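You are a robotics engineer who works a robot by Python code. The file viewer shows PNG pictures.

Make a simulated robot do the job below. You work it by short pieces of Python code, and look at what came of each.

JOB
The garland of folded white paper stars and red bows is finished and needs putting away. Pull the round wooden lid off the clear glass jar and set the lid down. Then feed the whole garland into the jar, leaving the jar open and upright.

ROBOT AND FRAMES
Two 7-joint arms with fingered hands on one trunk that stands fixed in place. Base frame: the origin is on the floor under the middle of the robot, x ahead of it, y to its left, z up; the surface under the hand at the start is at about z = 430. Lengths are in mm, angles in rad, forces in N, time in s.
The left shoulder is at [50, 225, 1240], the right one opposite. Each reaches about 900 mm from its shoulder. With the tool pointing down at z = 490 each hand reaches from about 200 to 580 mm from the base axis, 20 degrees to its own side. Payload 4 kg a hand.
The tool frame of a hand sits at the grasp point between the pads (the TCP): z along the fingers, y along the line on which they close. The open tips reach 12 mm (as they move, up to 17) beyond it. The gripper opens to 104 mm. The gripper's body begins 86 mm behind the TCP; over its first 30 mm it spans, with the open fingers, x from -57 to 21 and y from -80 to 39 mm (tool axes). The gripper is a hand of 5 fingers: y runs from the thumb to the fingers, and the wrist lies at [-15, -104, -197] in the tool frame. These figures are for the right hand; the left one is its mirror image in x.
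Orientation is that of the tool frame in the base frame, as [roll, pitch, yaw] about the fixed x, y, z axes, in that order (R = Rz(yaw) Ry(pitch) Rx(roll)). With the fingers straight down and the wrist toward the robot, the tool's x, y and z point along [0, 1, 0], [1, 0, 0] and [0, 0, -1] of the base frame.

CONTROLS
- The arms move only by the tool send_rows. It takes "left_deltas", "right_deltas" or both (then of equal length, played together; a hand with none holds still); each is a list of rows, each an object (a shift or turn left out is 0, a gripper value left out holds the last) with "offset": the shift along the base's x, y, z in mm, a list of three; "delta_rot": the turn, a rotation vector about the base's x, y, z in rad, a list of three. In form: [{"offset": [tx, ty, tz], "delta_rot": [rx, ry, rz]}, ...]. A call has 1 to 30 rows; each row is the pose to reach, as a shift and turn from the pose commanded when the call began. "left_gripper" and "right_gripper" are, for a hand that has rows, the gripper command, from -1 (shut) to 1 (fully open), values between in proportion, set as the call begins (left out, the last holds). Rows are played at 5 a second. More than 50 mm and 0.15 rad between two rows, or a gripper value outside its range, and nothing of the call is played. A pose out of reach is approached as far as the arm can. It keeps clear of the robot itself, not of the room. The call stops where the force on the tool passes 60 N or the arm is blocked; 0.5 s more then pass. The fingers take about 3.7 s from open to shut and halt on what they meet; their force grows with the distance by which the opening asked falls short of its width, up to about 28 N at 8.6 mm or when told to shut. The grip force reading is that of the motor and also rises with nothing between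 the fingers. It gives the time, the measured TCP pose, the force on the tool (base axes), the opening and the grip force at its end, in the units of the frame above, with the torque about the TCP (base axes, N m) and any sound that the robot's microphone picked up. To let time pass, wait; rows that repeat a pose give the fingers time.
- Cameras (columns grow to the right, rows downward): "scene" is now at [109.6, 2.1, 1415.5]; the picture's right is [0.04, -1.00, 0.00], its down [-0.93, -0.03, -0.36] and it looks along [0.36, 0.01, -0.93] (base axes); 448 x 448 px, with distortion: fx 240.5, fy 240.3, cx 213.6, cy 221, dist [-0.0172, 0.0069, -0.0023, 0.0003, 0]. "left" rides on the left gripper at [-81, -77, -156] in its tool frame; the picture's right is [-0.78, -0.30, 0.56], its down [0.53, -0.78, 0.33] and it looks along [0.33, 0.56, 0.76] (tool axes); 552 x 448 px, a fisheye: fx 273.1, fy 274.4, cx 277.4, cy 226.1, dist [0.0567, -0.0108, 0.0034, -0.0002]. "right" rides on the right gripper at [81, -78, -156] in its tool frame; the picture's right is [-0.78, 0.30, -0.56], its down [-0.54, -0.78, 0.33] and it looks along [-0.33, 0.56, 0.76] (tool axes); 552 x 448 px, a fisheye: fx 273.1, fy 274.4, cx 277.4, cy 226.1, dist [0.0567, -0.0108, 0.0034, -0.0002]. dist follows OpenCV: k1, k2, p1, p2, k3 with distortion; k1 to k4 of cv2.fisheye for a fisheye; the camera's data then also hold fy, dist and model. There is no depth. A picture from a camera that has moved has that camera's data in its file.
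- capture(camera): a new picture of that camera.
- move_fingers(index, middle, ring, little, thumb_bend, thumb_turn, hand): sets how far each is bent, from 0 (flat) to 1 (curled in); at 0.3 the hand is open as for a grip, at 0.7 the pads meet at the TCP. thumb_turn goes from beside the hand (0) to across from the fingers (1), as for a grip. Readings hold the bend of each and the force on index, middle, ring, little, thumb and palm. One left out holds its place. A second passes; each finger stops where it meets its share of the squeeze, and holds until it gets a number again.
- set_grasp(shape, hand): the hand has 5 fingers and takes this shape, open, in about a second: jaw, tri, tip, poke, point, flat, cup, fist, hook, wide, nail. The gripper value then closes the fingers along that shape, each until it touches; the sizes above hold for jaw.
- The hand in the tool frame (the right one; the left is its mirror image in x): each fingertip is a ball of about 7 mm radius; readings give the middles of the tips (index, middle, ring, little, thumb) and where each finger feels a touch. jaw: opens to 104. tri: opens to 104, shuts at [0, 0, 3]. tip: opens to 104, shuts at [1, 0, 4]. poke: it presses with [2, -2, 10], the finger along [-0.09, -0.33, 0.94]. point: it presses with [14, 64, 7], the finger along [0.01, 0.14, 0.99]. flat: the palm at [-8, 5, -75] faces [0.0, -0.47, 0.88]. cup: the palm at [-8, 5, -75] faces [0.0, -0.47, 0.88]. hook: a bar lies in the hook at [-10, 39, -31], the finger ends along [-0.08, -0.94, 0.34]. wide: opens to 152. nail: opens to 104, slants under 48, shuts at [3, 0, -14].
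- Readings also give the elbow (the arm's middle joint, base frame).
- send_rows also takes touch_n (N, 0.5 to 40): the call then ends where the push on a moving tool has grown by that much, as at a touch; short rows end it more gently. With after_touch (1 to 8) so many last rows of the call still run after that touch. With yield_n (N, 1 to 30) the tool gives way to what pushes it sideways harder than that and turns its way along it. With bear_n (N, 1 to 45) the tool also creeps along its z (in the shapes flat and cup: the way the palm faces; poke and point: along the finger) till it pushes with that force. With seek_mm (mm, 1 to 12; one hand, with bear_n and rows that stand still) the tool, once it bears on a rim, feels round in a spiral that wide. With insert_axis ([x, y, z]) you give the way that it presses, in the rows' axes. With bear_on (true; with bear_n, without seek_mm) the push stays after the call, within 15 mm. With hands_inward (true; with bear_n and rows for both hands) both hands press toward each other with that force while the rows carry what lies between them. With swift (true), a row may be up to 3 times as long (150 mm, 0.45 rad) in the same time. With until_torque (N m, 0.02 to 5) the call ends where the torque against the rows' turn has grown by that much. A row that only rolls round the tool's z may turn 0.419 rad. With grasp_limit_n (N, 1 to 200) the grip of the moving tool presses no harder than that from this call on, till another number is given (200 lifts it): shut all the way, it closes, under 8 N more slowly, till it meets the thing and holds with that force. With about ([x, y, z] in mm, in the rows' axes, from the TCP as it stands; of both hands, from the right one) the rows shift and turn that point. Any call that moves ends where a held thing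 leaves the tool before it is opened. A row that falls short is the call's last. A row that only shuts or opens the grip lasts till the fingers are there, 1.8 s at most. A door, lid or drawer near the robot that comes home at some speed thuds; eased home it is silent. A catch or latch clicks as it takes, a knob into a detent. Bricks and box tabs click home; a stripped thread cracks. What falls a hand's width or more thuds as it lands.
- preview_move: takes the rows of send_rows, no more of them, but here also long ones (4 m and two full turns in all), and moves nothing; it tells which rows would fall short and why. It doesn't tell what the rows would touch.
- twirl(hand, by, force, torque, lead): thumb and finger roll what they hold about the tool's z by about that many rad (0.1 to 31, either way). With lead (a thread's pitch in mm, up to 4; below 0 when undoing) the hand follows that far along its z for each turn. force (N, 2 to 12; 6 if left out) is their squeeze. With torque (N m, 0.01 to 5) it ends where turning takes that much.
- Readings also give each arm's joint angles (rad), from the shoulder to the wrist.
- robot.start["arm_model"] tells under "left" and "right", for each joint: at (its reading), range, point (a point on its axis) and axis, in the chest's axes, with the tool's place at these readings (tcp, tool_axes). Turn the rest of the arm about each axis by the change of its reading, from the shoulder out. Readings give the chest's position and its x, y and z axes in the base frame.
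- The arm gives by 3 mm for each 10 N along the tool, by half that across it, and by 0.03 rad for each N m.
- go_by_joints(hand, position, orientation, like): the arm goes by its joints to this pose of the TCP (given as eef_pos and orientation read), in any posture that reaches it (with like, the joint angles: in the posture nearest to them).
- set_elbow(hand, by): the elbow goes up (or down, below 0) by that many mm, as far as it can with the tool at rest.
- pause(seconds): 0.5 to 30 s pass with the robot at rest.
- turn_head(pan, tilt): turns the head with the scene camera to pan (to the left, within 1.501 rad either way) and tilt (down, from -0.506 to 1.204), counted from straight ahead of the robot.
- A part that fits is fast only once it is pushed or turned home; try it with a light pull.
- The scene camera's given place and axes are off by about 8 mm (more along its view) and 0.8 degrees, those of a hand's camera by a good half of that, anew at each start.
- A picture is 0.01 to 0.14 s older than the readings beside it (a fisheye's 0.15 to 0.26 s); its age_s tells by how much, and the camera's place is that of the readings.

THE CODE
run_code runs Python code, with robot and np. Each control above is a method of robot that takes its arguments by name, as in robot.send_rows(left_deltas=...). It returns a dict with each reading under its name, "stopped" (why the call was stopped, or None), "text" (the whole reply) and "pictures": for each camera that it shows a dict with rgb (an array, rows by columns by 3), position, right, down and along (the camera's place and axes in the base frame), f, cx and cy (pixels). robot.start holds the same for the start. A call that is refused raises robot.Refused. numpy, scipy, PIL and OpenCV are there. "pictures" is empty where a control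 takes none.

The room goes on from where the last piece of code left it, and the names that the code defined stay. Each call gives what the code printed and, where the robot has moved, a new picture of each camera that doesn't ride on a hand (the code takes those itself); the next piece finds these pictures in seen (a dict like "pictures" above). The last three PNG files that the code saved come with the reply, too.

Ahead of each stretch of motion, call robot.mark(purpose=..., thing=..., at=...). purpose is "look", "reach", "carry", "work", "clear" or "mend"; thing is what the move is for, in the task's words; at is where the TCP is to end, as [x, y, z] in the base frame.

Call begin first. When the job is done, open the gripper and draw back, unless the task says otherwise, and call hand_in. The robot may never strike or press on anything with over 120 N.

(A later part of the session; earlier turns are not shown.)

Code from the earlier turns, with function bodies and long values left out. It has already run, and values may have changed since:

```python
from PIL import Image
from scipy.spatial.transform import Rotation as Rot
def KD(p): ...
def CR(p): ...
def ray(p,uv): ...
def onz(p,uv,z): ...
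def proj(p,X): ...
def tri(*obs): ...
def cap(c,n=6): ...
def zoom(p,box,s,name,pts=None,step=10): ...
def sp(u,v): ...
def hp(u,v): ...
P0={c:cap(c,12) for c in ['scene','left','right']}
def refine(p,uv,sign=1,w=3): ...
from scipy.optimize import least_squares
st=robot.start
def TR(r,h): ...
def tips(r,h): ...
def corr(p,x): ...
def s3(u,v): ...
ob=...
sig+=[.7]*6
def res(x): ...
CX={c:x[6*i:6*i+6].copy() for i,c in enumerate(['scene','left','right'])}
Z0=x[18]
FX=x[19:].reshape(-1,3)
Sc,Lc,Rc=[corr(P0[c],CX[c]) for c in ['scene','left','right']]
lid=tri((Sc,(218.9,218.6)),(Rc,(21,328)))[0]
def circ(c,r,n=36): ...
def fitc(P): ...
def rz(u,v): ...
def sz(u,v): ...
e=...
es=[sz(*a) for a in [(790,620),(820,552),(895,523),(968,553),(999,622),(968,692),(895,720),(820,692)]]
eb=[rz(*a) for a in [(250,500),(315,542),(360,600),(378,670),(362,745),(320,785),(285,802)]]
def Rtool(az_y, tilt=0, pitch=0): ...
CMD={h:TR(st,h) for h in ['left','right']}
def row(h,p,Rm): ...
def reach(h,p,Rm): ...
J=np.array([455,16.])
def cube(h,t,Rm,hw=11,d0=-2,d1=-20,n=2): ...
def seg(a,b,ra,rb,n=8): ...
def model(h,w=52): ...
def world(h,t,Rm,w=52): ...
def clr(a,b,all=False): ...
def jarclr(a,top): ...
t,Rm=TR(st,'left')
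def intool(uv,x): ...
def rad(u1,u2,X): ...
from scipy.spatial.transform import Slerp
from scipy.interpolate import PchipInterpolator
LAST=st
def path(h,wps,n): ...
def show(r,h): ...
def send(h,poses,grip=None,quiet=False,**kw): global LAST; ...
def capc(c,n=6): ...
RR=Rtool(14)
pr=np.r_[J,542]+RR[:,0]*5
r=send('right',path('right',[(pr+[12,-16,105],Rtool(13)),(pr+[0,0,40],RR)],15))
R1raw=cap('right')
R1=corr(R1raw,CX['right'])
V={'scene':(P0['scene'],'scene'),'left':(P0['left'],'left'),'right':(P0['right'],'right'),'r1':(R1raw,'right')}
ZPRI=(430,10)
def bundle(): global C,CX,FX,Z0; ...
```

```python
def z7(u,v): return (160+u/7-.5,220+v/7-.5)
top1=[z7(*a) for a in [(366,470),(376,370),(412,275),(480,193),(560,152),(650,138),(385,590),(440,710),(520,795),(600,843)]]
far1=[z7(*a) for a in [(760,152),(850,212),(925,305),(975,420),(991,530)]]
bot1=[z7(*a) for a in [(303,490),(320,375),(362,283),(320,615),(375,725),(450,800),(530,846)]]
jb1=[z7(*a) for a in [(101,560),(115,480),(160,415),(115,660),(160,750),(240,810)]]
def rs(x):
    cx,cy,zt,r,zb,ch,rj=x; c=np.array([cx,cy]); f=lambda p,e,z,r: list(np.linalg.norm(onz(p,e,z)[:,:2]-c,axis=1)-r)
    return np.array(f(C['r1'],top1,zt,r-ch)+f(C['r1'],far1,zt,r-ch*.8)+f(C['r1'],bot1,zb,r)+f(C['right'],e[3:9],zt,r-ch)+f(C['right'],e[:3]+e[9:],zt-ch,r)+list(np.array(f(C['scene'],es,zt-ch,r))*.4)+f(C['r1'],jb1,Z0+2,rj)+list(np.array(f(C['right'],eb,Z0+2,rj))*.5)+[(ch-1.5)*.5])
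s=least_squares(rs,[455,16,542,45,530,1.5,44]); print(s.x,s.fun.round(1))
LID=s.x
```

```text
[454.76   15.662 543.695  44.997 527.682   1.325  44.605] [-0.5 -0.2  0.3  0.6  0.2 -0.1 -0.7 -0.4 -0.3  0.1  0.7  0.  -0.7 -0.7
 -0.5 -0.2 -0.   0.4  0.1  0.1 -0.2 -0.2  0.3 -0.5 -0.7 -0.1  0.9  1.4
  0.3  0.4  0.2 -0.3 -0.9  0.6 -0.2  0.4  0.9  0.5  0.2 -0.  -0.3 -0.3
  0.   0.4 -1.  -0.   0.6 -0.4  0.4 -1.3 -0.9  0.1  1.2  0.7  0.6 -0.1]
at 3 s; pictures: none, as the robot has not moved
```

```python
J=LID[:2].copy()
pr=np.r_[J,542.5]+RR[:,0]*5+RR[:,1]*.5
r=send('right',path('right',[(pr,RR)],6),touch_n=4)
if not r['stopped']:
    F0=np.array(r['right_wrist_force'])
    r=send('right',[(pr,RR)]*3,grip=-1,grasp_limit_n=16)
R2=capc('right'); zoom(R2,(150,140,400,400),4,'r.png',np.r_[circ([*J,543.7],45),circ([*J,Z0+2],44.6),tips(r,'right')],step=20)
print(r['text'])
```

```text
stopped None t 5.5
  eef_pos [454.2, 21.7, 541.8]
  orientation [-3.138, 0.003, 1.815]
  wrist_force [0.1, -0.5, -0.2]
  torque [0.01, 0.0, -0.01]
  opening 103.7
  gripper_force 0.0
  bend [0.3, 0.3, 0.3, 0.3, 0.3, 0.97]
  finger forces [0.0, 0.0, 0.0, 0.1, 0.0, 0.1]
  fingertips [[5.7, 58.3, 3.4], [-11.0, 58.5, 3.7], [-27.7, 58.8, -0.5], [-43.2, 57.2, -19.2], [0.4, -59.5, 2.1]]
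  > right joints allow a turn about the tool's z of: [0.349, -0.698]
stopped None t 7.1
  eef_pos [453.7, 21.8, 541.4]
  orientation [-3.138, 0.001, 1.815]
  wrist_force [-0.5, 0.8, -0.4]
  torque [0.01, -0.01, 0.01]
  opening 81.2
  gripper_force 16.4
  bend [0.38, 0.37, 0.42, 0.43, 0.4, 0.98]
  finger forces [8.8, 4.2, 1.8, 0.0, 15.4, 0.0]
  fingertips [[6.3, 48.8, 3.9], [-11.2, 50.3, 4.6], [-27.7, 45.0, 0.0], [-41.5, 45.5, -14.4], [0.5, -48.4, 2.7]]
  > left_mean force: [0.06, 0.04, -0.07]
  > right_mean force: [-0.22, 0.28, -0.13]
  > right_touch: [[5.0, 44.6, 4.1], [-11.0, 44.9, 3.4], [-25.7, 39.5, 0.1], -, [0.5, -43.0, 2.6]]
  > right joints allow a turn about the tool's z of: [0.349, -0.698]
time: 7.1
left_eef_pos: [584.5, 310.3, 791.4]
left_orientation: [3.14, -0.001, 1.6]
left_wrist_force: [0.6, 0.6, -0.1]
left_mean force: [0.06, 0.04, -0.07]
left_torque: [0.0, 0.02, 0.0]
left_opening: 103.4
left_gripper_force: 0.0
left_shape: jaw
left_bend: [0.3, 0.3, 0.3, 0.3, 0.3, 0.97]
left_finger forces: [0.0, 0.1, 0.0, 0.0, 0.1, 0.0]
left_fingertips: [[-6.1, 57.6, 2.5], [10.9, 59.2, 4.2], [27.5, 60.2, -0.3], [42.8, 57.2, -19.3], [-0.4, -58.4, 1.9]]
left_joint angles: [0.29, 0.48, -0.237, 1.578, 0.367, -1.127, 0.269]
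left_elbow: [158.6, 381.8, 945.1]
right_eef_pos: [453.7, 21.8, 541.4]
right_orientation: [-3.138, 0.001, 1.815]
right_wrist_force: [-0.5, 0.8, -0.4]
right_mean force: [-0.22, 0.28, -0.13]
right_torque: [0.01, -0.01, 0.01]
right_opening: 81.2
right_gripper_force: 16.4
right_shape: jaw
right_bend: [0.38, 0.37, 0.42, 0.43, 0.4, 0.98]
right_finger forces: [8.8, 4.2, 1.8, 0.0, 15.4, 0.0]
right_fingertips: [[6.3, 48.8, 3.9], [-11.2, 50.3, 4.6], [-27.7, 45.0, 0.0], [-41.5, 45.5, -14.4], [0.5, -48.4, 2.7]]
right_touch: [[5.0, 44.6, 4.1], [-11.0, 44.9, 3.4], [-25.7, 39.5, 0.1], -, [0.5, -43.0, 2.6]]
right_joint angles: [0.281, 0.044, -0.977, 0.958, -0.305, -0.627, 0.981]
right_elbow: [156.6, -226.2, 905.6]
right joints allow a turn about the tool's z of: [0.349, -0.698]
chest position: [-0.2, 0.2, 1239.7]
chest axes: [[1.0, 0.0, 0.0], [0.0, 1.0, 0.0], [0.0, 0.0, 1.0]]
head pan, tilt: [0.035, 1.201]
at 7 s; pictures: scene, r.png
```

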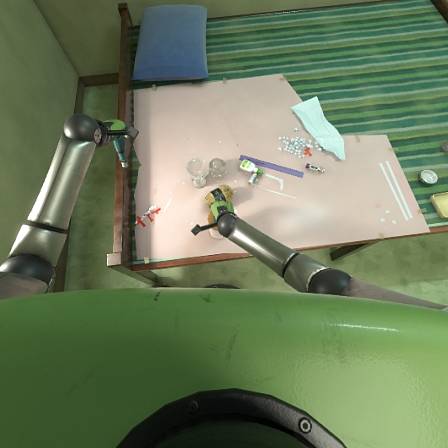

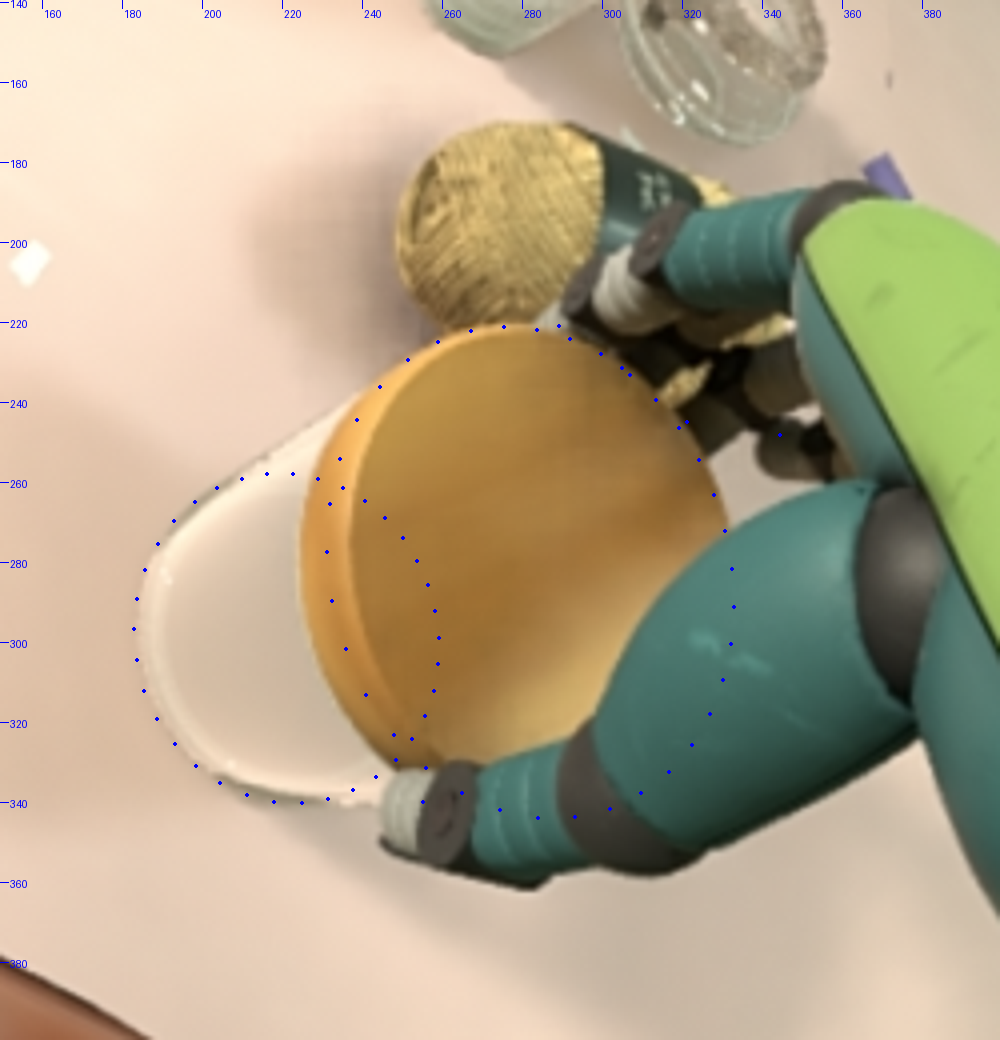

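```python
L2=capc('left'); S2=capc('scene'); r2=r
robot.mark(purpose='work',thing='round wooden lid',at=(pr+[0,0,12]).tolist())
r=send('right',path('right',[(pr+[0,0,12],RR)],5)+[(pr+[0,0,12],RR)]*2)
R3=capc('right'); zoom(R3,(150,140,400,400),4,'r.png',np.r_[circ([*J,543.7+12],45),circ([*J,Z0+2],44.6),tips(r,'right')],step=20)
L3=capc('left'); S3=capc('scene')
Image.fromarray(np.hstack([L2['rgb'][240:350,490:],L3['rgb'][240:350,490:]])).resize((124*8,880),Image.BICUBIC).save('l.png')
```

```text
stopped None t 8.6
  eef_pos [454.5, 20.5, 554.6]
  orientation [-3.138, 0.001, 1.815]
  wrist_force [1.2, -0.1, -2.9]
  torque [0.02, 0.03, 0.04]
  opening 79.7
  gripper_force 16.2
  bend [0.38, 0.37, 0.42, 0.43, 0.42, 0.98]
  finger forces [8.7, 4.4, 2.6, 0.0, 15.8, 0.1]
  fingertips [[6.3, 48.8, 3.9], [-11.2, 50.3, 4.6], [-26.8, 43.7, 0.1], [-41.5, 45.5, -14.4], [0.5, -48.4, 2.7]]
  > left_mean force: [-0.08, -0.34, -0.03]
  > right_mean force: [0.04, -0.15, -3.21]
  > right_touch: [[4.8, 43.7, 3.6], [-10.8, 45.1, 4.0], [-24.4, 39.8, -0.7], -, [0.0, -43.4, 3.6]]
  > right joints allow a turn about the tool's z of: [0.524, -0.698]
at 9 s; pictures: scene, r.png, l.png
```

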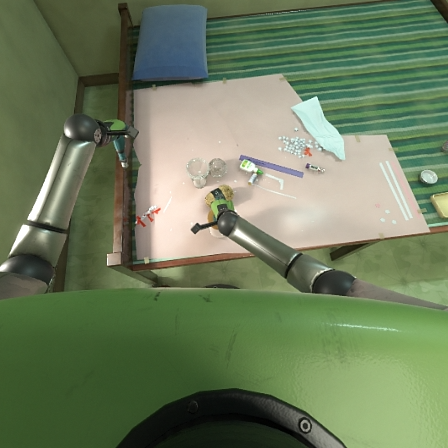

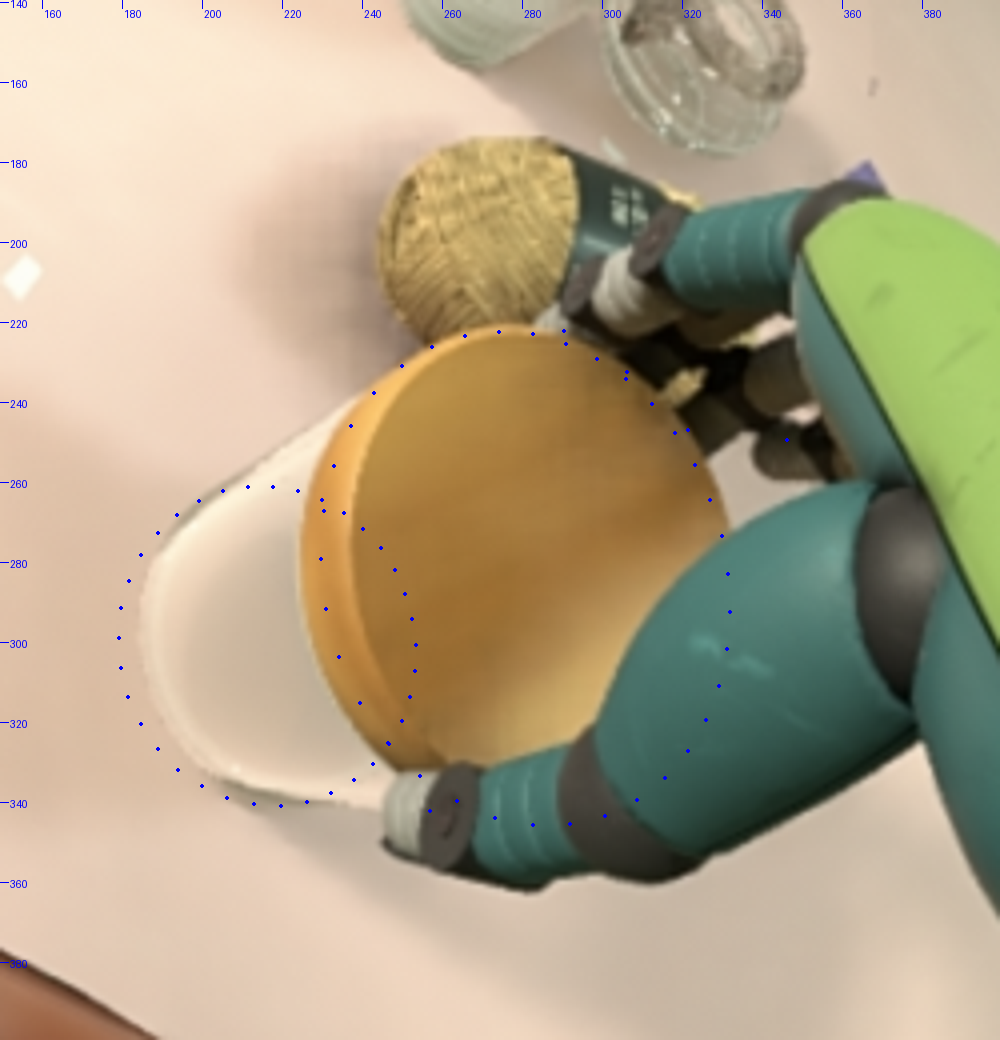

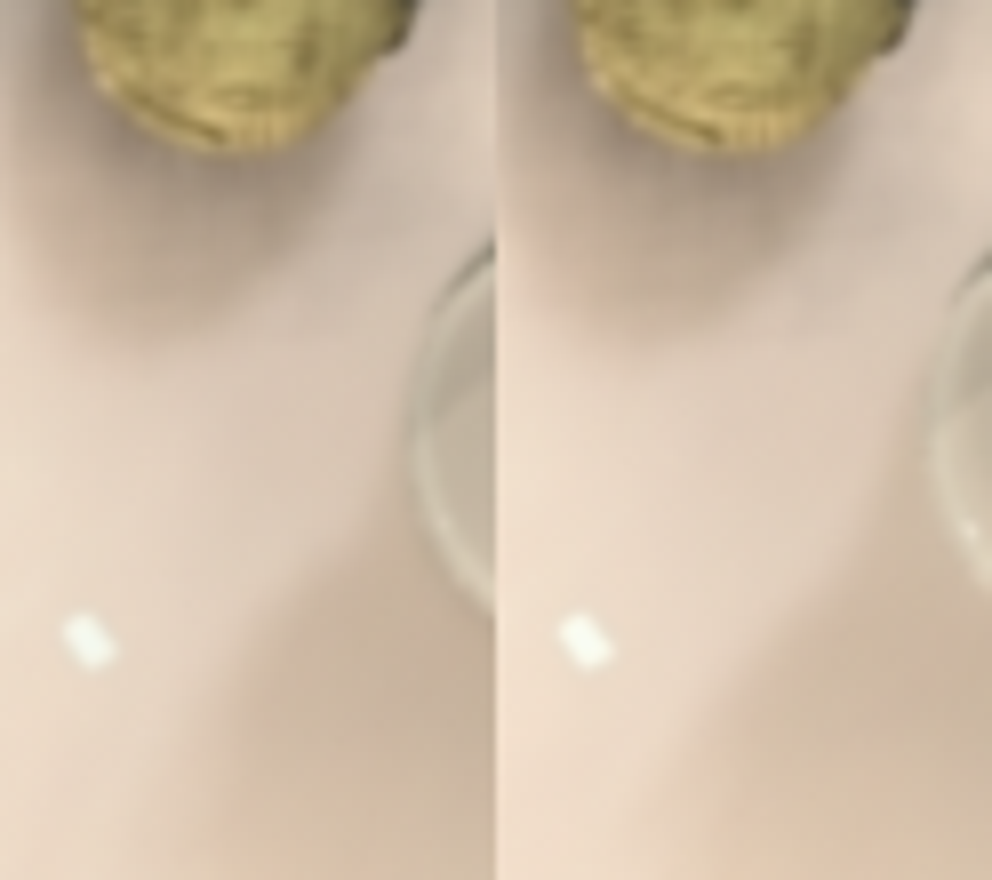

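```python
def rot2(P,c,a):
    P=np.array(P,float); c=np.array(c,float); Q=P.copy(); s,co=np.sin(a),np.cos(a); d=P[:,1:3]-c
    Q[:,1]=c[0]+d[:,0]*co+d[:,1]*s; Q[:,2]=c[1]-d[:,0]*s+d[:,1]*co; return Q
def chain(P): return np.concatenate([seg(P[i][:3],P[i+1][:3],P[i][3],P[i+1][3],5) for i in range(len(P)-1)])
def model(h,w=(0,0)):
    af,at=np.radians(w)
    parts={'wrist':seg((-15,-104,-197),(-15,-66,-147),43,40),
     'palm':np.r_[seg((6,-38,-112),(10,22,-80),16,13),seg((-15,-38,-112),(-15,25,-78),16,13),seg((-34,-38,-112),(-42,20,-81),16,13)],
     'index':chain(rot2([(10,26,-77,9),(8,35,-58,8.5),(7,43,-35,8.8),(6,52,-13,8.4),(6,58,3,7.3)],(26,-77),af)),
     'middle':chain(rot2([(-10,28,-76,9),(-11,62,-40,9),(-11,62,-15,8.4),(-11,59,4,7.3)],(26,-77),af)),
     'ring':chain(rot2([(-29,26,-77,9),(-28,58,-42,9),(-28,61,-18,8.4),(-28,59,0,7.3)],(26,-77),af)),
     'little':chain(rot2([(-47,20,-80,9),(-45,48,-52,8),(-43,57,-19,7)],(26,-77),af)),
     'thumb':chain(rot2([(6,-26,-86,13),(6,-31,-72,15),(5,-38,-58,12.5),(4,-45,-45,9),(2,-50,-24,9.5),(0,-59,2,7.5)],(-24,-90),-at)),
     'mount':seg((87,-88,-170),(20,-88,-172),6,6,14)}
    c=cube('right',np.zeros(3),np.eye(3),9,-4,-20,3); parts['cam']=np.c_[c,np.full(len(c),3.)]
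    A=np.concatenate(list(parts.values())); N=sum([[k]*len(v) for k,v in parts.items()],[])
    if h=='left': A[:,0]*=-1
    return A,N
J2=np.array([416,36.])
def jarinfo(a,az,top=562):
    A=a[0];N=np.array(a[1]); v=A[:,:2]-J2
    dr=np.linalg.norm(v,axis=1)-45; dz=A[:,2]-top
    d=np.where((dr>0)&(dz>0),np.hypot(dr,dz),np.maximum(dr,dz))-A[:,3]
    o={}
    for n in ['palm','index','middle','ring','thumb']:
        i=np.where(N==n)[0]; k=i[d[i].argmin()]; hi=i[A[i,2]>526]
        o[n]=(round(float(d[k]),1),int(A[k,2]),int((np.degrees(np.arctan2(v[k,1],v[k,0]))-az+90)%360-90),round(float(d[hi].min()),1) if len(hi) else None)
    return o
pr2=np.r_[J2,541.5]+RR[:,0]*4.5-RR[:,1]*.7
b=world('right',pr2,RR,(-6,-6))
for tl,zl,s0,y0 in [(-50,486,4,6),(-50,486,7,6),(-50,486,7,2),(-52,490,4,4),(-54,495,2,4),(-47,479,9,4)]:
    RL=Rtool(28,tl); pl=np.r_[J2,zl]+Rtool(28)[:,0]*s0-RL[:,1]*y0
    print(tl,zl,s0,y0,reach('left',pl,RL))
    for w in [(12,12),(5,-3),(0,0)]: print('   ',w,jarinfo(world('left',pl,RL,w),28))
    print('   ',clr(world('left',pl,RL,(10,10)),b,True)[:3])
```

```text
-50 486 4 6 673.4
    (12, 12) {'palm': (3.0, 545, 74, 3.0), 'index': (0.2, 520, 38, 1.1), 'middle': (17.5, 522, 63, 18.5), 'ring': (21.7, 470, 22, None), 'thumb': (9.7, 538, 125, 9.7)}
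    (5, -3) {'palm': (3.0, 545, 74, 3.0), 'index': (-4.7, 514, 34, -1.8), 'middle': (8.5, 477, 9, 18.2), 'ring': (12.1, 466, 22, None), 'thumb': (1.7, 502, 159, 4.0)}
    (0, 0) {'palm': (3.0, 545, 74, 3.0), 'index': (-8.6, 510, 29, -1.4), 'middle': (1.3, 475, 8, 18.1), 'ring': (5.1, 464, 22, None), 'thumb': (5.3, 502, 159, 5.6)}
    [(('thumb', 'thumb'), 11.6), (('index', 'index'), 19.2), (('cam', 'wrist'), 23.5)]
-50 486 7 6 672.7
    (12, 12) {'palm': (5.9, 545, 75, 5.9), 'index': (2.1, 520, 40, 3.4), 'middle': (19.0, 480, 14, 21.3), 'ring': (22.9, 470, 24, None), 'thumb': (12.2, 538, 124, 12.2)}
    (5, -3) {'palm': (5.9, 545, 75, 5.9), 'index': (-3.0, 514, 36, 0.6), 'middle': (9.1, 477, 12, 21.1), 'ring': (13.3, 466, 24, None), 'thumb': (2.9, 502, 156, 6.2)}
    (0, 0) {'palm': (5.9, 545, 75, 5.9), 'index': (-7.0, 510, 32, 1.1), 'middle': (1.8, 475, 11, 20.9), 'ring': (6.3, 464, 25, None), 'thumb': (6.5, 502, 156, 7.8)}
    [(('thumb', 'thumb'), 14.4), (('index', 'index'), 21.3), (('cam', 'wrist'), 26.1)]
-50 486 7 2 673.4
    (12, 12) {'palm': (7.0, 545, 72, 7.0), 'index': (5.2, 520, 38, 6.0), 'middle': (22.0, 522, 61, 22.6), 'ring': (26.6, 470, 23, None), 'thumb': (10.0, 538, 121, 10.0)}
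    (5, -3) {'palm': (7.0, 545, 72, 7.0), 'index': (0.3, 514, 34, 3.1), 'middle': (13.0, 477, 11, 22.4), 'ring': (16.9, 466, 23, None), 'thumb': (-0.8, 502, 154, 3.7)}
    (0, 0) {'palm': (7.0, 545, 72, 7.0), 'index': (-3.6, 510, 30, 3.3), 'middle': (5.8, 475, 10, 22.2), 'ring': (9.9, 464, 23, None), 'thumb': (2.8, 502, 155, 5.1)}
    [(('thumb', 'thumb'), 13.9), (('index', 'index'), 21.5), (('cam', 'wrist'), 25.3)]
-52 490 4 4 674.4
    (12, 12) {'palm': (5.5, 547, 73, 5.5), 'index': (2.5, 523, 38, 2.8), 'middle': (19.5, 524, 62, 20.4), 'ring': (23.3, 473, 21, None), 'thumb': (10.1, 540, 123, 10.1)}
    (5, -3) {'palm': (5.5, 547, 73, 5.5), 'index': (-2.5, 518, 33, 0.6), 'middle': (10.5, 480, 9, 20.2), 'ring': (13.7, 469, 21, None), 'thumb': (0.1, 505, 157, 3.7)}
    (0, 0) {'palm': (5.5, 547, 73, 5.5), 'index': (-6.4, 513, 29, -1.4), 'middle': (3.2, 478, 7, 20.0), 'ring': (6.7, 467, 21, None), 'thumb': (3.7, 506, 158, 5.3)}
    [(('thumb', 'thumb'), 11.7), (('index', 'index'), 17.4), (('cam', 'wrist'), 27.6)]
-54 495 2 4 674.8
    (12, 12) {'palm': (5.5, 550, 73, 5.5), 'index': (2.0, 527, 37, 2.0), 'middle': (18.8, 527, 61, 18.8), 'ring': (22.4, 477, 19, None), 'thumb': (9.8, 543, 123, 9.8)}
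    (5, -3) {'palm': (5.5, 550, 73, 5.5), 'index': (-3.1, 522, 32, -1.4), 'middle': (10.1, 485, 7, 17.3), 'ring': (12.8, 474, 18, None), 'thumb': (-0.5, 509, 159, 3.2)}
    (0, 0) {'palm': (5.5, 550, 73, 5.5), 'index': (-7.0, 517, 27, -4.0), 'middle': (2.9, 483, 5, 16.2), 'ring': (5.7, 472, 18, None), 'thumb': (3.2, 510, 159, 4.8)}
    [(('thumb', 'thumb'), 9.1), (('index', 'index'), 13.6), (('cam', 'cam'), 24.9)]
-47 479 9 4 673.0
    (12, 12) {'palm': (5.3, 540, 73, 5.3), 'index': (3.7, 514, 39, 5.8), 'middle': (21.1, 518, 62, None), 'ring': (25.9, 464, 26, None), 'thumb': (10.4, 533, 123, 10.4)}
    (5, -3) {'palm': (5.3, 540, 73, 5.3), 'index': (-1.1, 509, 36, 4.3), 'middle': (11.6, 470, 14, None), 'ring': (16.4, 460, 26, None), 'thumb': (1.5, 495, 154, 5.5)}
    (0, 0) {'palm': (5.3, 540, 73, 5.3), 'index': (-5.0, 504, 32, 3.3), 'middle': (4.4, 468, 13, None), 'ring': (9.5, 458, 27, None), 'thumb': (5.1, 496, 154, 6.6)}
    [(('thumb', 'thumb'), 15.8), (('cam', 'wrist'), 21.5), (('index', 'index'), 26.0)]
at 9 s; pictures: none, as the robot has not moved
```

```python
J2=np.array([418,35.])
pr2=np.r_[J2,542.3]+RR[:,0]*4.5-RR[:,1]*.7
RL=Rtool(28,-52); pl=np.r_[J2,488.5]+Rtool(28)[:,0]*4-RL[:,1]*3
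back=Rtool(28)[:,0]
pre=pl+back*60+[0,0,8]
wl=[(pl+back*175+[60,0,150],Rtool(20,-33)),(pl+back*125+[5,0,40],Rtool(27,-49)),(pre,RL)]
pth=path('left',wl,20)
b=world('right',pr2,RR,(-6,-6))
print([round(clr(world('left',p,Rm,(15,15)),b)) for p,Rm in pth],[reach('left',p,Rm) for p,Rm in pth],reach('left',pl,RL))
print(np.array([p for p,_ in pth]).round())
print([ (world('left',p,Rm,(15,15))[0][:,1].max().round(), world('left',p,Rm,(15,15))[0][:,2].min().round()) for p,Rm in pth])
pv=robot.preview_move(left_deltas=[row('left',*q) for q in pth+[(pl,RL)]])['text']; print(pv)
pv2=robot.preview_move(right_deltas=[row('right',pr2,RR)])['text']; print(pv2)
if pv.startswith('every') and pv2.startswith('every'):
    robot.mark(purpose='carry',thing='clear glass jar',at=pr2.tolist())
    r=send('right',path('right',[(pr2+[6,-3,11],RR),(pr2+[0,0,6],RR)],5)+[(pr2+[0,0,3],RR),(pr2+[0,0,1],RR),(pr2,RR)])
    robot.mark(purpose='reach',thing='clear glass jar',at=pl.tolist())
    r=robot.set_grasp(shape='wide',hand='left')
    r=send('left',pth)
    L4raw=cap('left'); L4=corr(L4raw,CX['left']); r4=r
    zoom(L4,(0,0,552,448),2,'l.png',np.r_[circ([*J2,543.7],45),circ([*J2,527.7],45),circ([*J2,Z0],45),tips(r,'left'),FX],step=50)
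    R4=capc('right'); zoom(R4,(0,0,552,448),2,'r.png',np.r_[circ([*J2,543.7],45),circ([*J2,Z0],45),tips(r,'left')],step=50)
```

```text
[264, 248, 228, 205, 180, 153, 128, 103, 83, 69, 65, 69, 74, 64, 59, 58, 51, 42, 35, 30] [499.9, 489.7, 478.4, 467.3, 457.7, 451.0, 448.1, 450.0, 456.9, 468.6, 484.4, 506.1, 535.3, 566.5, 594.5, 615.1, 629.2, 641.0, 650.1, 656.3] 676.7
[[575. 305. 788.]
 [560. 298. 782.]
 [543. 290. 775.]
 [524. 280. 766.]
 [503. 269. 754.]
 [482. 257. 741.]
 [461. 245. 725.]
 [442. 233. 707.]
 [424. 220. 687.]
 [408. 207. 667.]
 [395. 195. 645.]
 [384. 184. 621.]
 [373. 175. 593.]
 [365. 166. 564.]
 [361. 156. 541.]
 [360. 144. 525.]
 [365. 129. 514.]
 [372. 114. 505.]
 [379. 100. 500.]
 [385.  90. 496.]]
[(np.float64(354.0), np.float64(795.0)), (np.float64(350.0), np.float64(790.0)), (np.float64(345.0), np.float64(782.0)), (np.float64(338.0), np.float64(773.0)), (np.float64(331.0), np.float64(761.0)), (np.float64(324.0), np.float64(746.0)), (np.float64(315.0), np.float64(729.0)), (np.float64(307.0), np.float64(709.0)), (np.float64(297.0), np.float64(687.0)), (np.float64(288.0), np.float64(664.0)), (np.float64(278.0), np.float64(640.0)), (np.float64(269.0), np.float64(614.0)), (np.float64(262.0), np.float64(584.0)), (np.float64(255.0), np.float64(554.0)), (np.float64(248.0), np.float64(528.0)), (np.float64(238.0), np.float64(511.0)), (np.float64(224.0), np.float64(499.0)), (np.float64(209.0), np.float64(490.0)), (np.float64(196.0), np.float64(484.0)), (np.float64(186.0), np.float64(480.0))]
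every row is in reach
left fingertips at the last pose, as now bent (base frame): [[468.0, 59.0, 491.0], [464.0, 68.0, 477.0], [458.0, 80.0, 466.0], [444.0, 100.0, 466.0], [362.0, 8.0, 487.0]]
every row is in reach
right fingertips at the last pose, as now bent (base frame): [[462.0, 57.0, 538.0], [467.0, 41.0, 538.0], [465.0, 24.0, 542.0], [470.0, 9.0, 556.0], [369.0, 29.0, 539.0]]
stopped None t 10.7
  eef_pos [415.4, 40.7, 542.9]
  orientation [-3.138, 0.001, 1.815]
  wrist_force [-0.2, -0.1, -3.4]
  torque [0.01, 0.02, -0.01]
  opening 80.6
  gripper_force 16.3
  bend [0.38, 0.37, 0.42, 0.43, 0.4, 0.99]
  finger forces [8.4, 4.5, 2.5, 0.0, 15.3, 0.1]
  fingertips [[6.1, 48.5, 3.9], [-11.2, 50.3, 4.6], [-26.8, 43.7, 0.1], [-41.5, 45.5, -14.4], [-0.1, -48.5, 2.3]]
  > right_touch: [[5.3, 43.7, 3.6], [-10.0, 46.1, 4.4], [-25.1, 38.7, 0.4], -, [-0.9, -42.9, 0.6]]
  > right joints allow a turn about the tool's z of: [0.349, -0.873]
stopped None t 16.1
  eef_pos [386.9, 89.5, 496.0]
  orientation [-3.141, 0.907, 2.063]
  wrist_force [0.3, 0.8, -0.5]
  torque [0.03, 0.03, -0.01]
  opening 151.6
  gripper_force 0.0
  bend [0.14, 0.16, 0.13, 0.0, 0.0, 1.0]
  finger forces [0.1, 0.0, 0.0, 0.1, 0.0, 0.1]
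  fingertips [[-5.7, 81.8, -14.1], [11.4, 83.0, -13.5], [28.2, 82.9, -16.7], [44.9, 75.2, -35.6], [0.6, -83.9, -15.5]]
  > right_touch: [[4.8, 43.7, 3.4], [-10.4, 43.6, 4.5], [-24.5, 39.4, 0.1], -, [0.3, -42.7, 0.4]]
  > left joints allow a turn about the tool's z of: [0.349, -0.524]
at 16 s; pictures: scene, l.png, r.png
```

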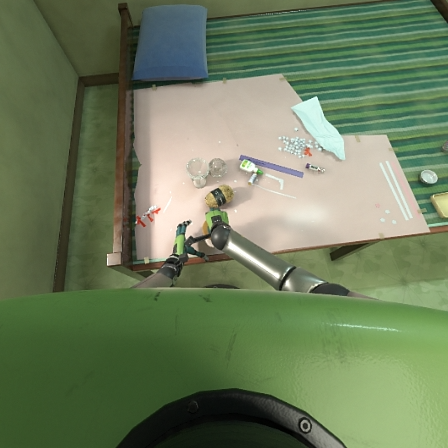

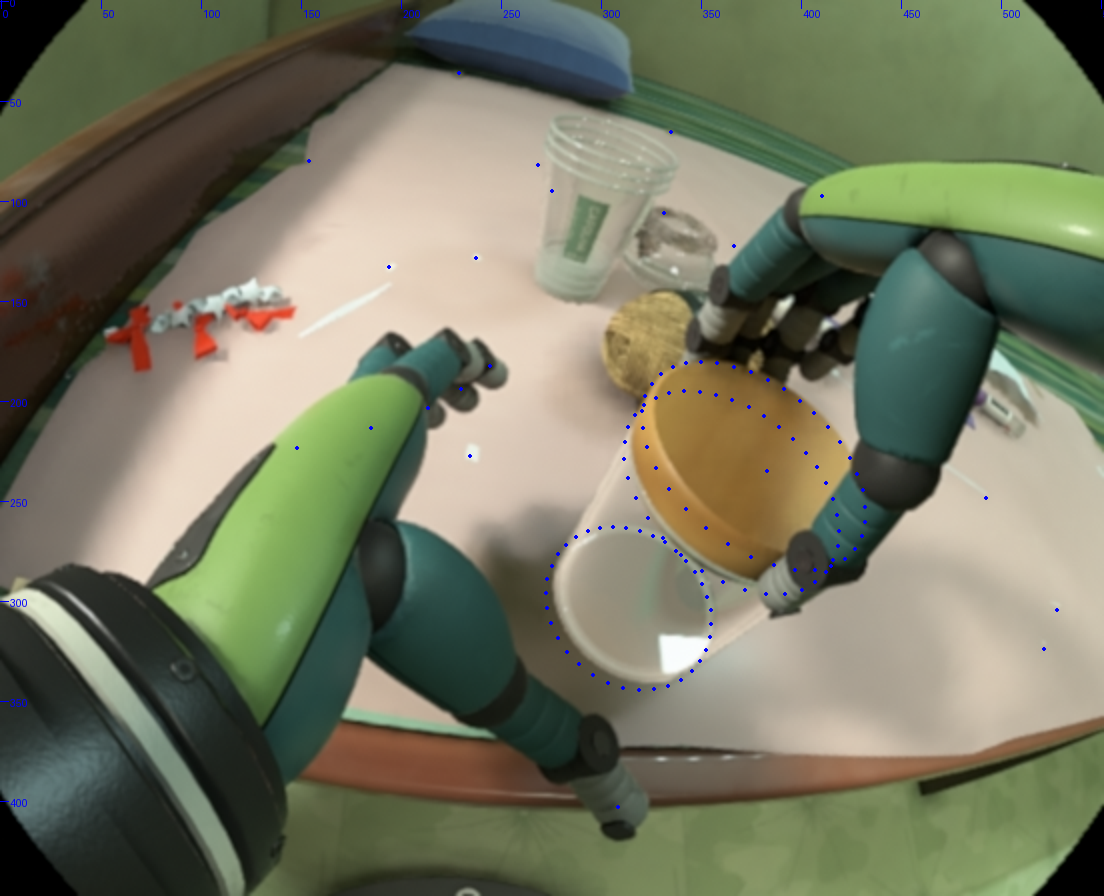

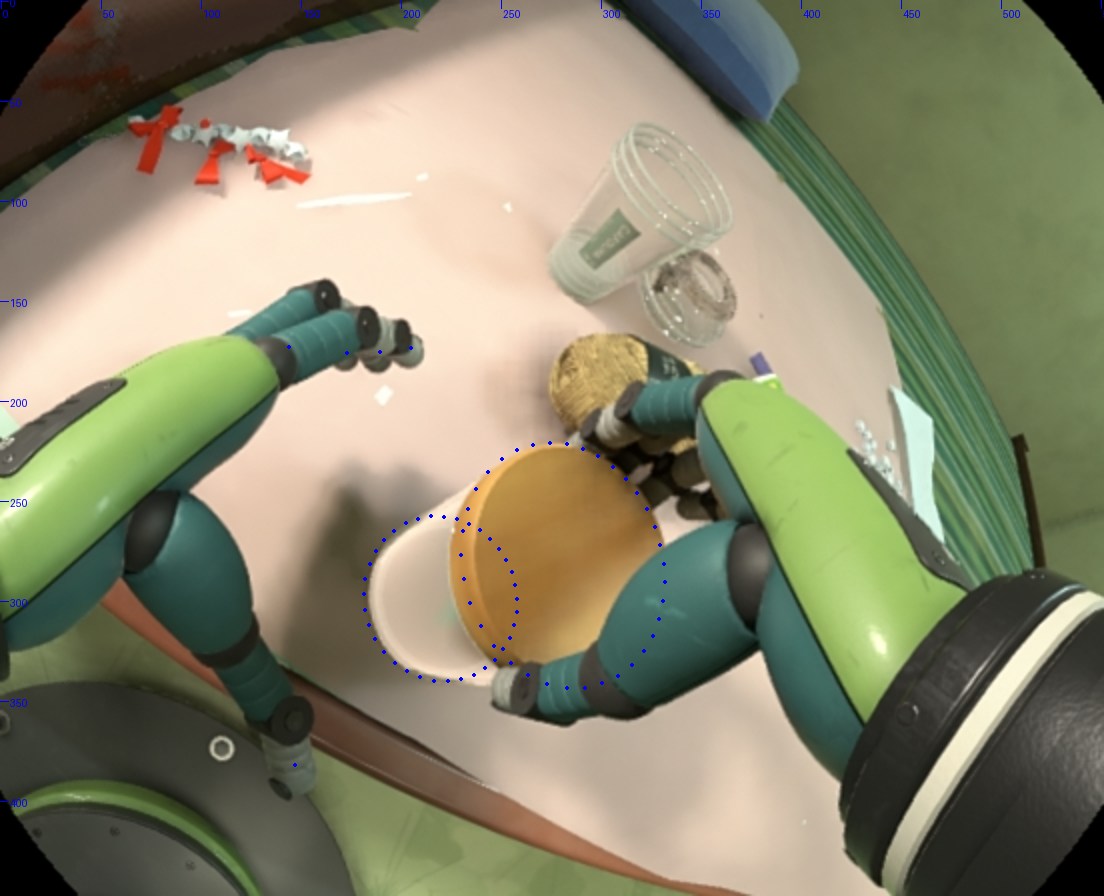

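```python
def send2(pL,pR,gl=None,gr=None,**kw):
    global LAST
    a={'left_deltas':[row('left',*q) for q in pL],'right_deltas':[row('right',*q) for q in pR]}
    if gl is not None: a['left_gripper']=gl
    if gr is not None: a['right_gripper']=gr
    r=robot.send_rows(**a,**kw); LAST=r
    for h,p in (('left',pL),('right',pR)):
        CMD[h]=TR(r,h) if r['stopped'] else (np.array(p[-1][0],float),p[-1][1]); show(r,h)
    return r
pr2=pr2-[0,0,1.6]
mid=pl+back*22+[0,0,2]
r=send2(path('left',[(mid,RL)],4),path('right',[(pr2,RR)],4))
r=send('left',path('left',[(pl,RL)],5),touch_n=3)
L5=capc('left'); R5=capc('right')
zoom(L5,(150,100,552,448),3,'l.png',step=50); zoom(R5,(50,100,452,448),3,'r.png',step=50)
```

```text
stopped None t 17.2
  eef_pos [403.1, 57.0, 491.1]
  orientation [-3.141, 0.907, 2.062]
  wrist_force [-0.3, 0.0, 0.2]
  torque [-0.02, 0.0, 0.01]
  opening 151.6
  gripper_force 0.1
  bend [0.14, 0.16, 0.13, 0.0, 0.0, 1.0]
  finger forces [0.1, 0.0, 0.0, 0.1, 0.0, 0.0]
  fingertips [[-5.7, 81.8, -14.1], [11.4, 83.0, -13.5], [28.2, 82.9, -16.7], [45.2, 76.8, -37.2], [0.6, -83.9, -15.5]]
  > right_touch: [[4.1, 43.3, 5.0], [-10.0, 44.0, 4.5], [-25.4, 39.7, 0.1], -, [0.5, -43.5, 1.2]]
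  > left joints allow a turn about the tool's z of: [0.175, -0.349]
  > right joints allow a turn about the tool's z of: [0.349, -0.873]
stopped None t 17.2
  eef_pos [415.0, 40.6, 542.6]
  orientation [-3.138, 0.001, 1.815]
  wrist_force [0.0, -0.3, 0.1]
  torque [0.01, 0.0, 0.03]
  opening 80.5
  gripper_force 16.0
  bend [0.38, 0.38, 0.42, 0.43, 0.4, 0.98]
  finger forces [8.7, 4.4, 2.3, 0.1, 15.3, 0.1]
  fingertips [[6.1, 48.5, 3.9], [-11.7, 47.8, 3.1], [-26.8, 43.7, 0.1], [-41.5, 45.5, -14.4], [0.5, -48.3, 2.5]]
  > right_touch: [[4.1, 43.3, 5.0], [-10.0, 44.0, 4.5], [-25.4, 39.7, 0.1], -, [0.5, -43.5, 1.2]]
  > left joints allow a turn about the tool's z of: [0.175, -0.349]
  > right joints allow a turn about the tool's z of: [0.349, -0.873]
stopped None t 18.7
  eef_pos [413.6, 35.9, 488.4]
  orientation [-3.141, 0.907, 2.062]
  wrist_force [0.3, -0.4, 0.2]
  torque [0.0, -0.02, -0.06]
  opening 151.6
  gripper_force 0.1
  bend [0.14, 0.16, 0.13, 0.0, 0.0, 1.0]
  finger forces [0.1, 0.1, 0.1, 0.0, 0.0, 0.0]
  fingertips [[-5.7, 81.8, -14.1], [11.4, 83.0, -13.5], [28.2, 82.9, -16.7], [45.2, 76.8, -37.2], [0.6, -83.9, -15.5]]
  > right_touch: [[5.4, 43.7, 3.3], [-9.6, 44.1, 4.0], [-25.1, 39.3, 0.2], -, [0.3, -42.1, 0.6]]
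  > left joints allow a turn about the tool's z of: [0.0, -0.349]
at 19 s; pictures: scene, l.png, r.png
```

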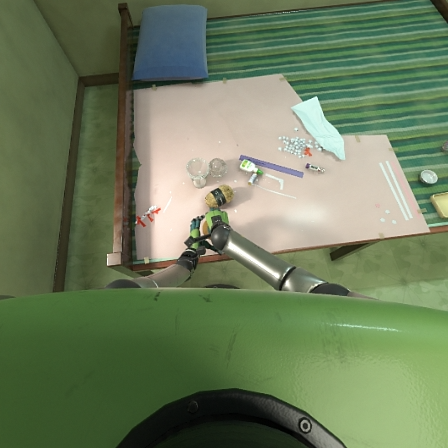

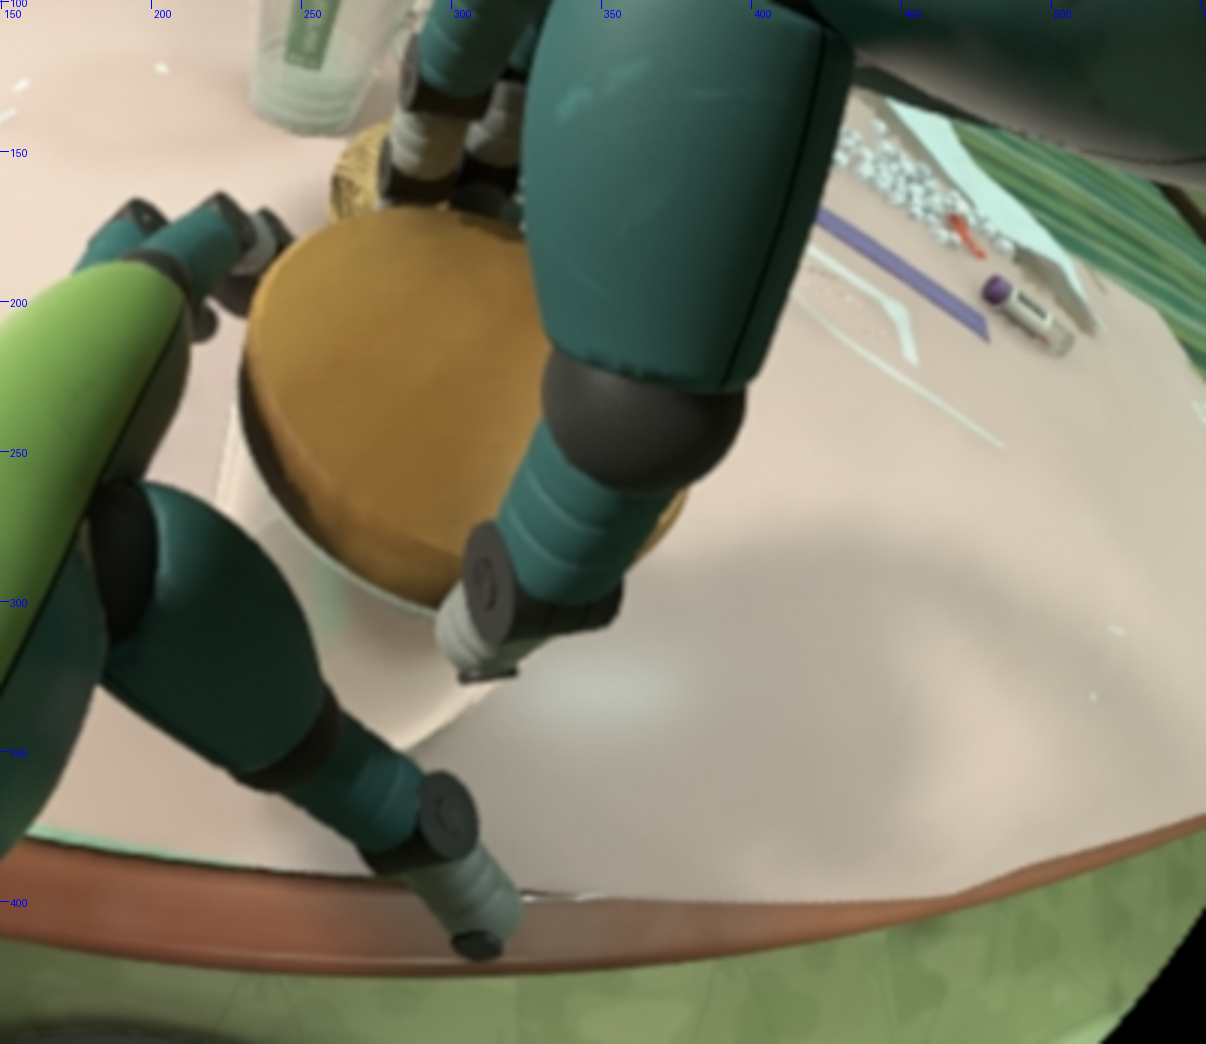

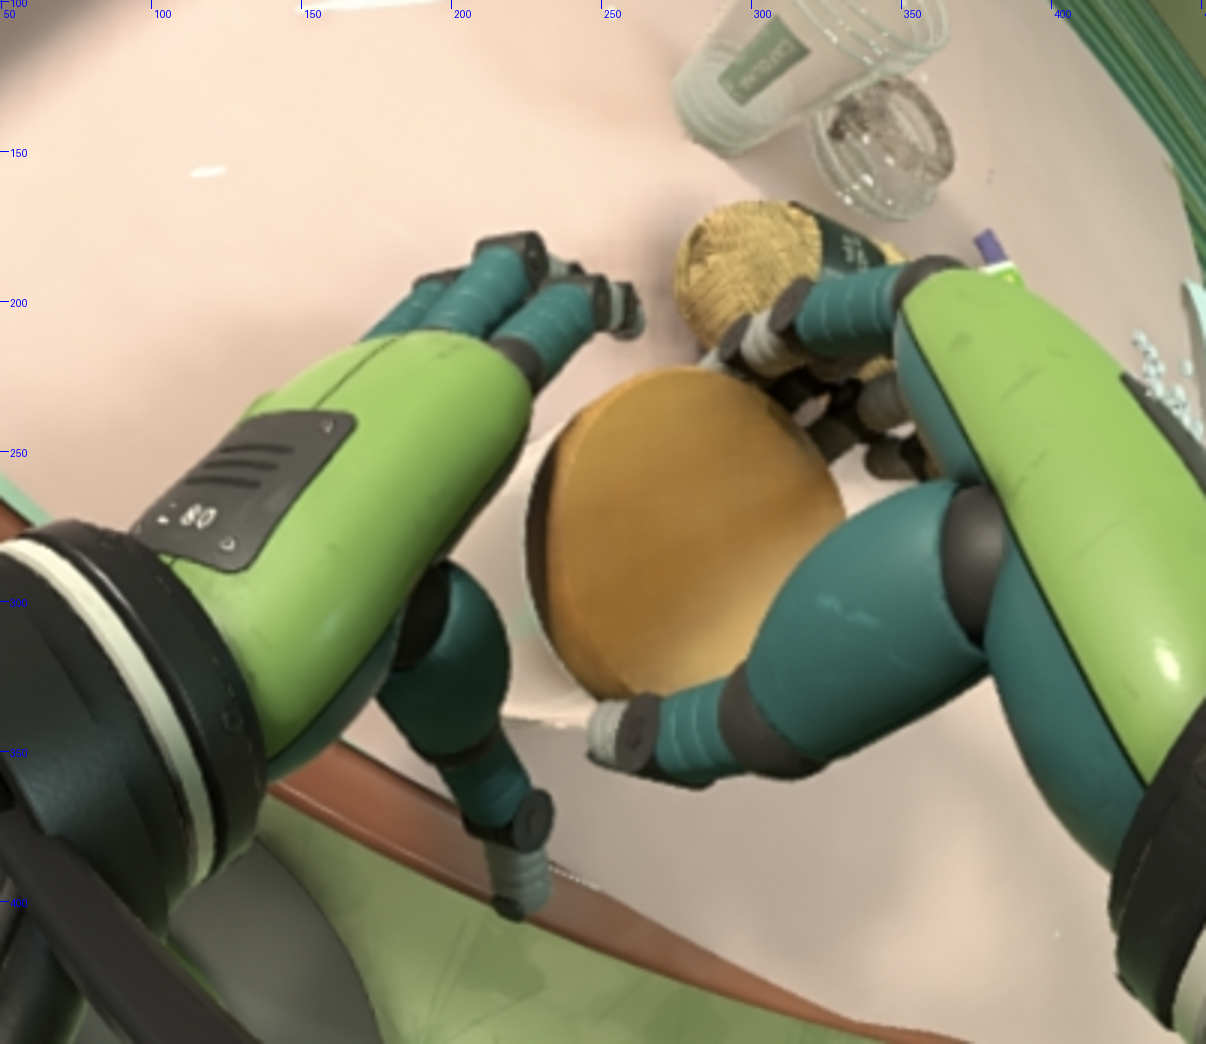

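```python
pl=pl-back*3+RL[:,1]*1
print(reach('left',pl,RL))
r=send('left',path('left',[(pl,RL)],2)+[(pl,RL)]*6,grip=-1,grasp_limit_n=22); show(r,'right')
L5=capc('left'); R5=capc('right')
zoom(L5,(150,100,552,448),3,'l.png',step=50); zoom(R5,(50,100,452,448),3,'r.png',step=50)
```

```text
677.7
stopped None t 20.8
  eef_pos [417.4, 36.7, 489.4]
  orientation [-3.141, 0.907, 2.063]
  wrist_force [1.1, 3.2, 0.8]
  torque [-0.03, 0.07, -0.03]
  opening 100.9
  gripper_force 0.1
  bend [0.29, 0.34, 0.34, 0.35, 0.27, 0.97]
  finger forces [3.6, 0.0, 0.0, 0.0, 0.3, 0.0]
  fingertips [[-7.3, 58.8, 2.1], [10.5, 53.1, 3.5], [27.2, 53.3, -0.1], [43.0, 53.4, -17.3], [1.1, -59.9, 1.3]]
  > left_mean force: [0.91, 1.14, 0.52]
  > left_touch: [[-9.0, 40.2, -27.8], -, -, -, -]
  > right_mean force: [-0.36, -1.0, 0.29]
  > right_touch: [[3.9, 44.2, 4.8], [-10.7, 44.0, 4.0], [-24.8, 40.6, 0.4], -, [-0.8, -44.4, 1.0]]
  > left joints allow a turn about the tool's z of: [0.0, -0.349]
stopped None t 20.8
  eef_pos [416.6, 38.7, 542.3]
  orientation [-3.141, -0.001, 1.813]
  wrist_force [-1.6, -1.6, 1.0]
  torque [0.07, -0.08, 0.05]
  opening 82.0
  gripper_force 16.1
  bend [0.38, 0.38, 0.42, 0.43, 0.4, 0.99]
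  finger forces [8.6, 4.2, 2.7, 0.1, 16.0, 0.0]
  fingertips [[6.1, 48.5, 3.9], [-11.7, 47.8, 3.1], [-26.8, 43.7, 0.1], [-41.5, 45.5, -14.4], [-1.0, -49.0, 3.6]]
  > left_mean force: [0.91, 1.14, 0.52]
  > left_touch: [[-9.0, 40.2, -27.8], -, -, -, -]
  > right_mean force: [-0.36, -1.0, 0.29]
  > right_touch: [[3.9, 44.2, 4.8], [-10.7, 44.0, 4.0], [-24.8, 40.6, 0.4], -, [-0.8, -44.4, 1.0]]
  > left joints allow a turn about the tool's z of: [0.0, -0.349]
at 21 s; pictures: scene, l.png, r.png
```

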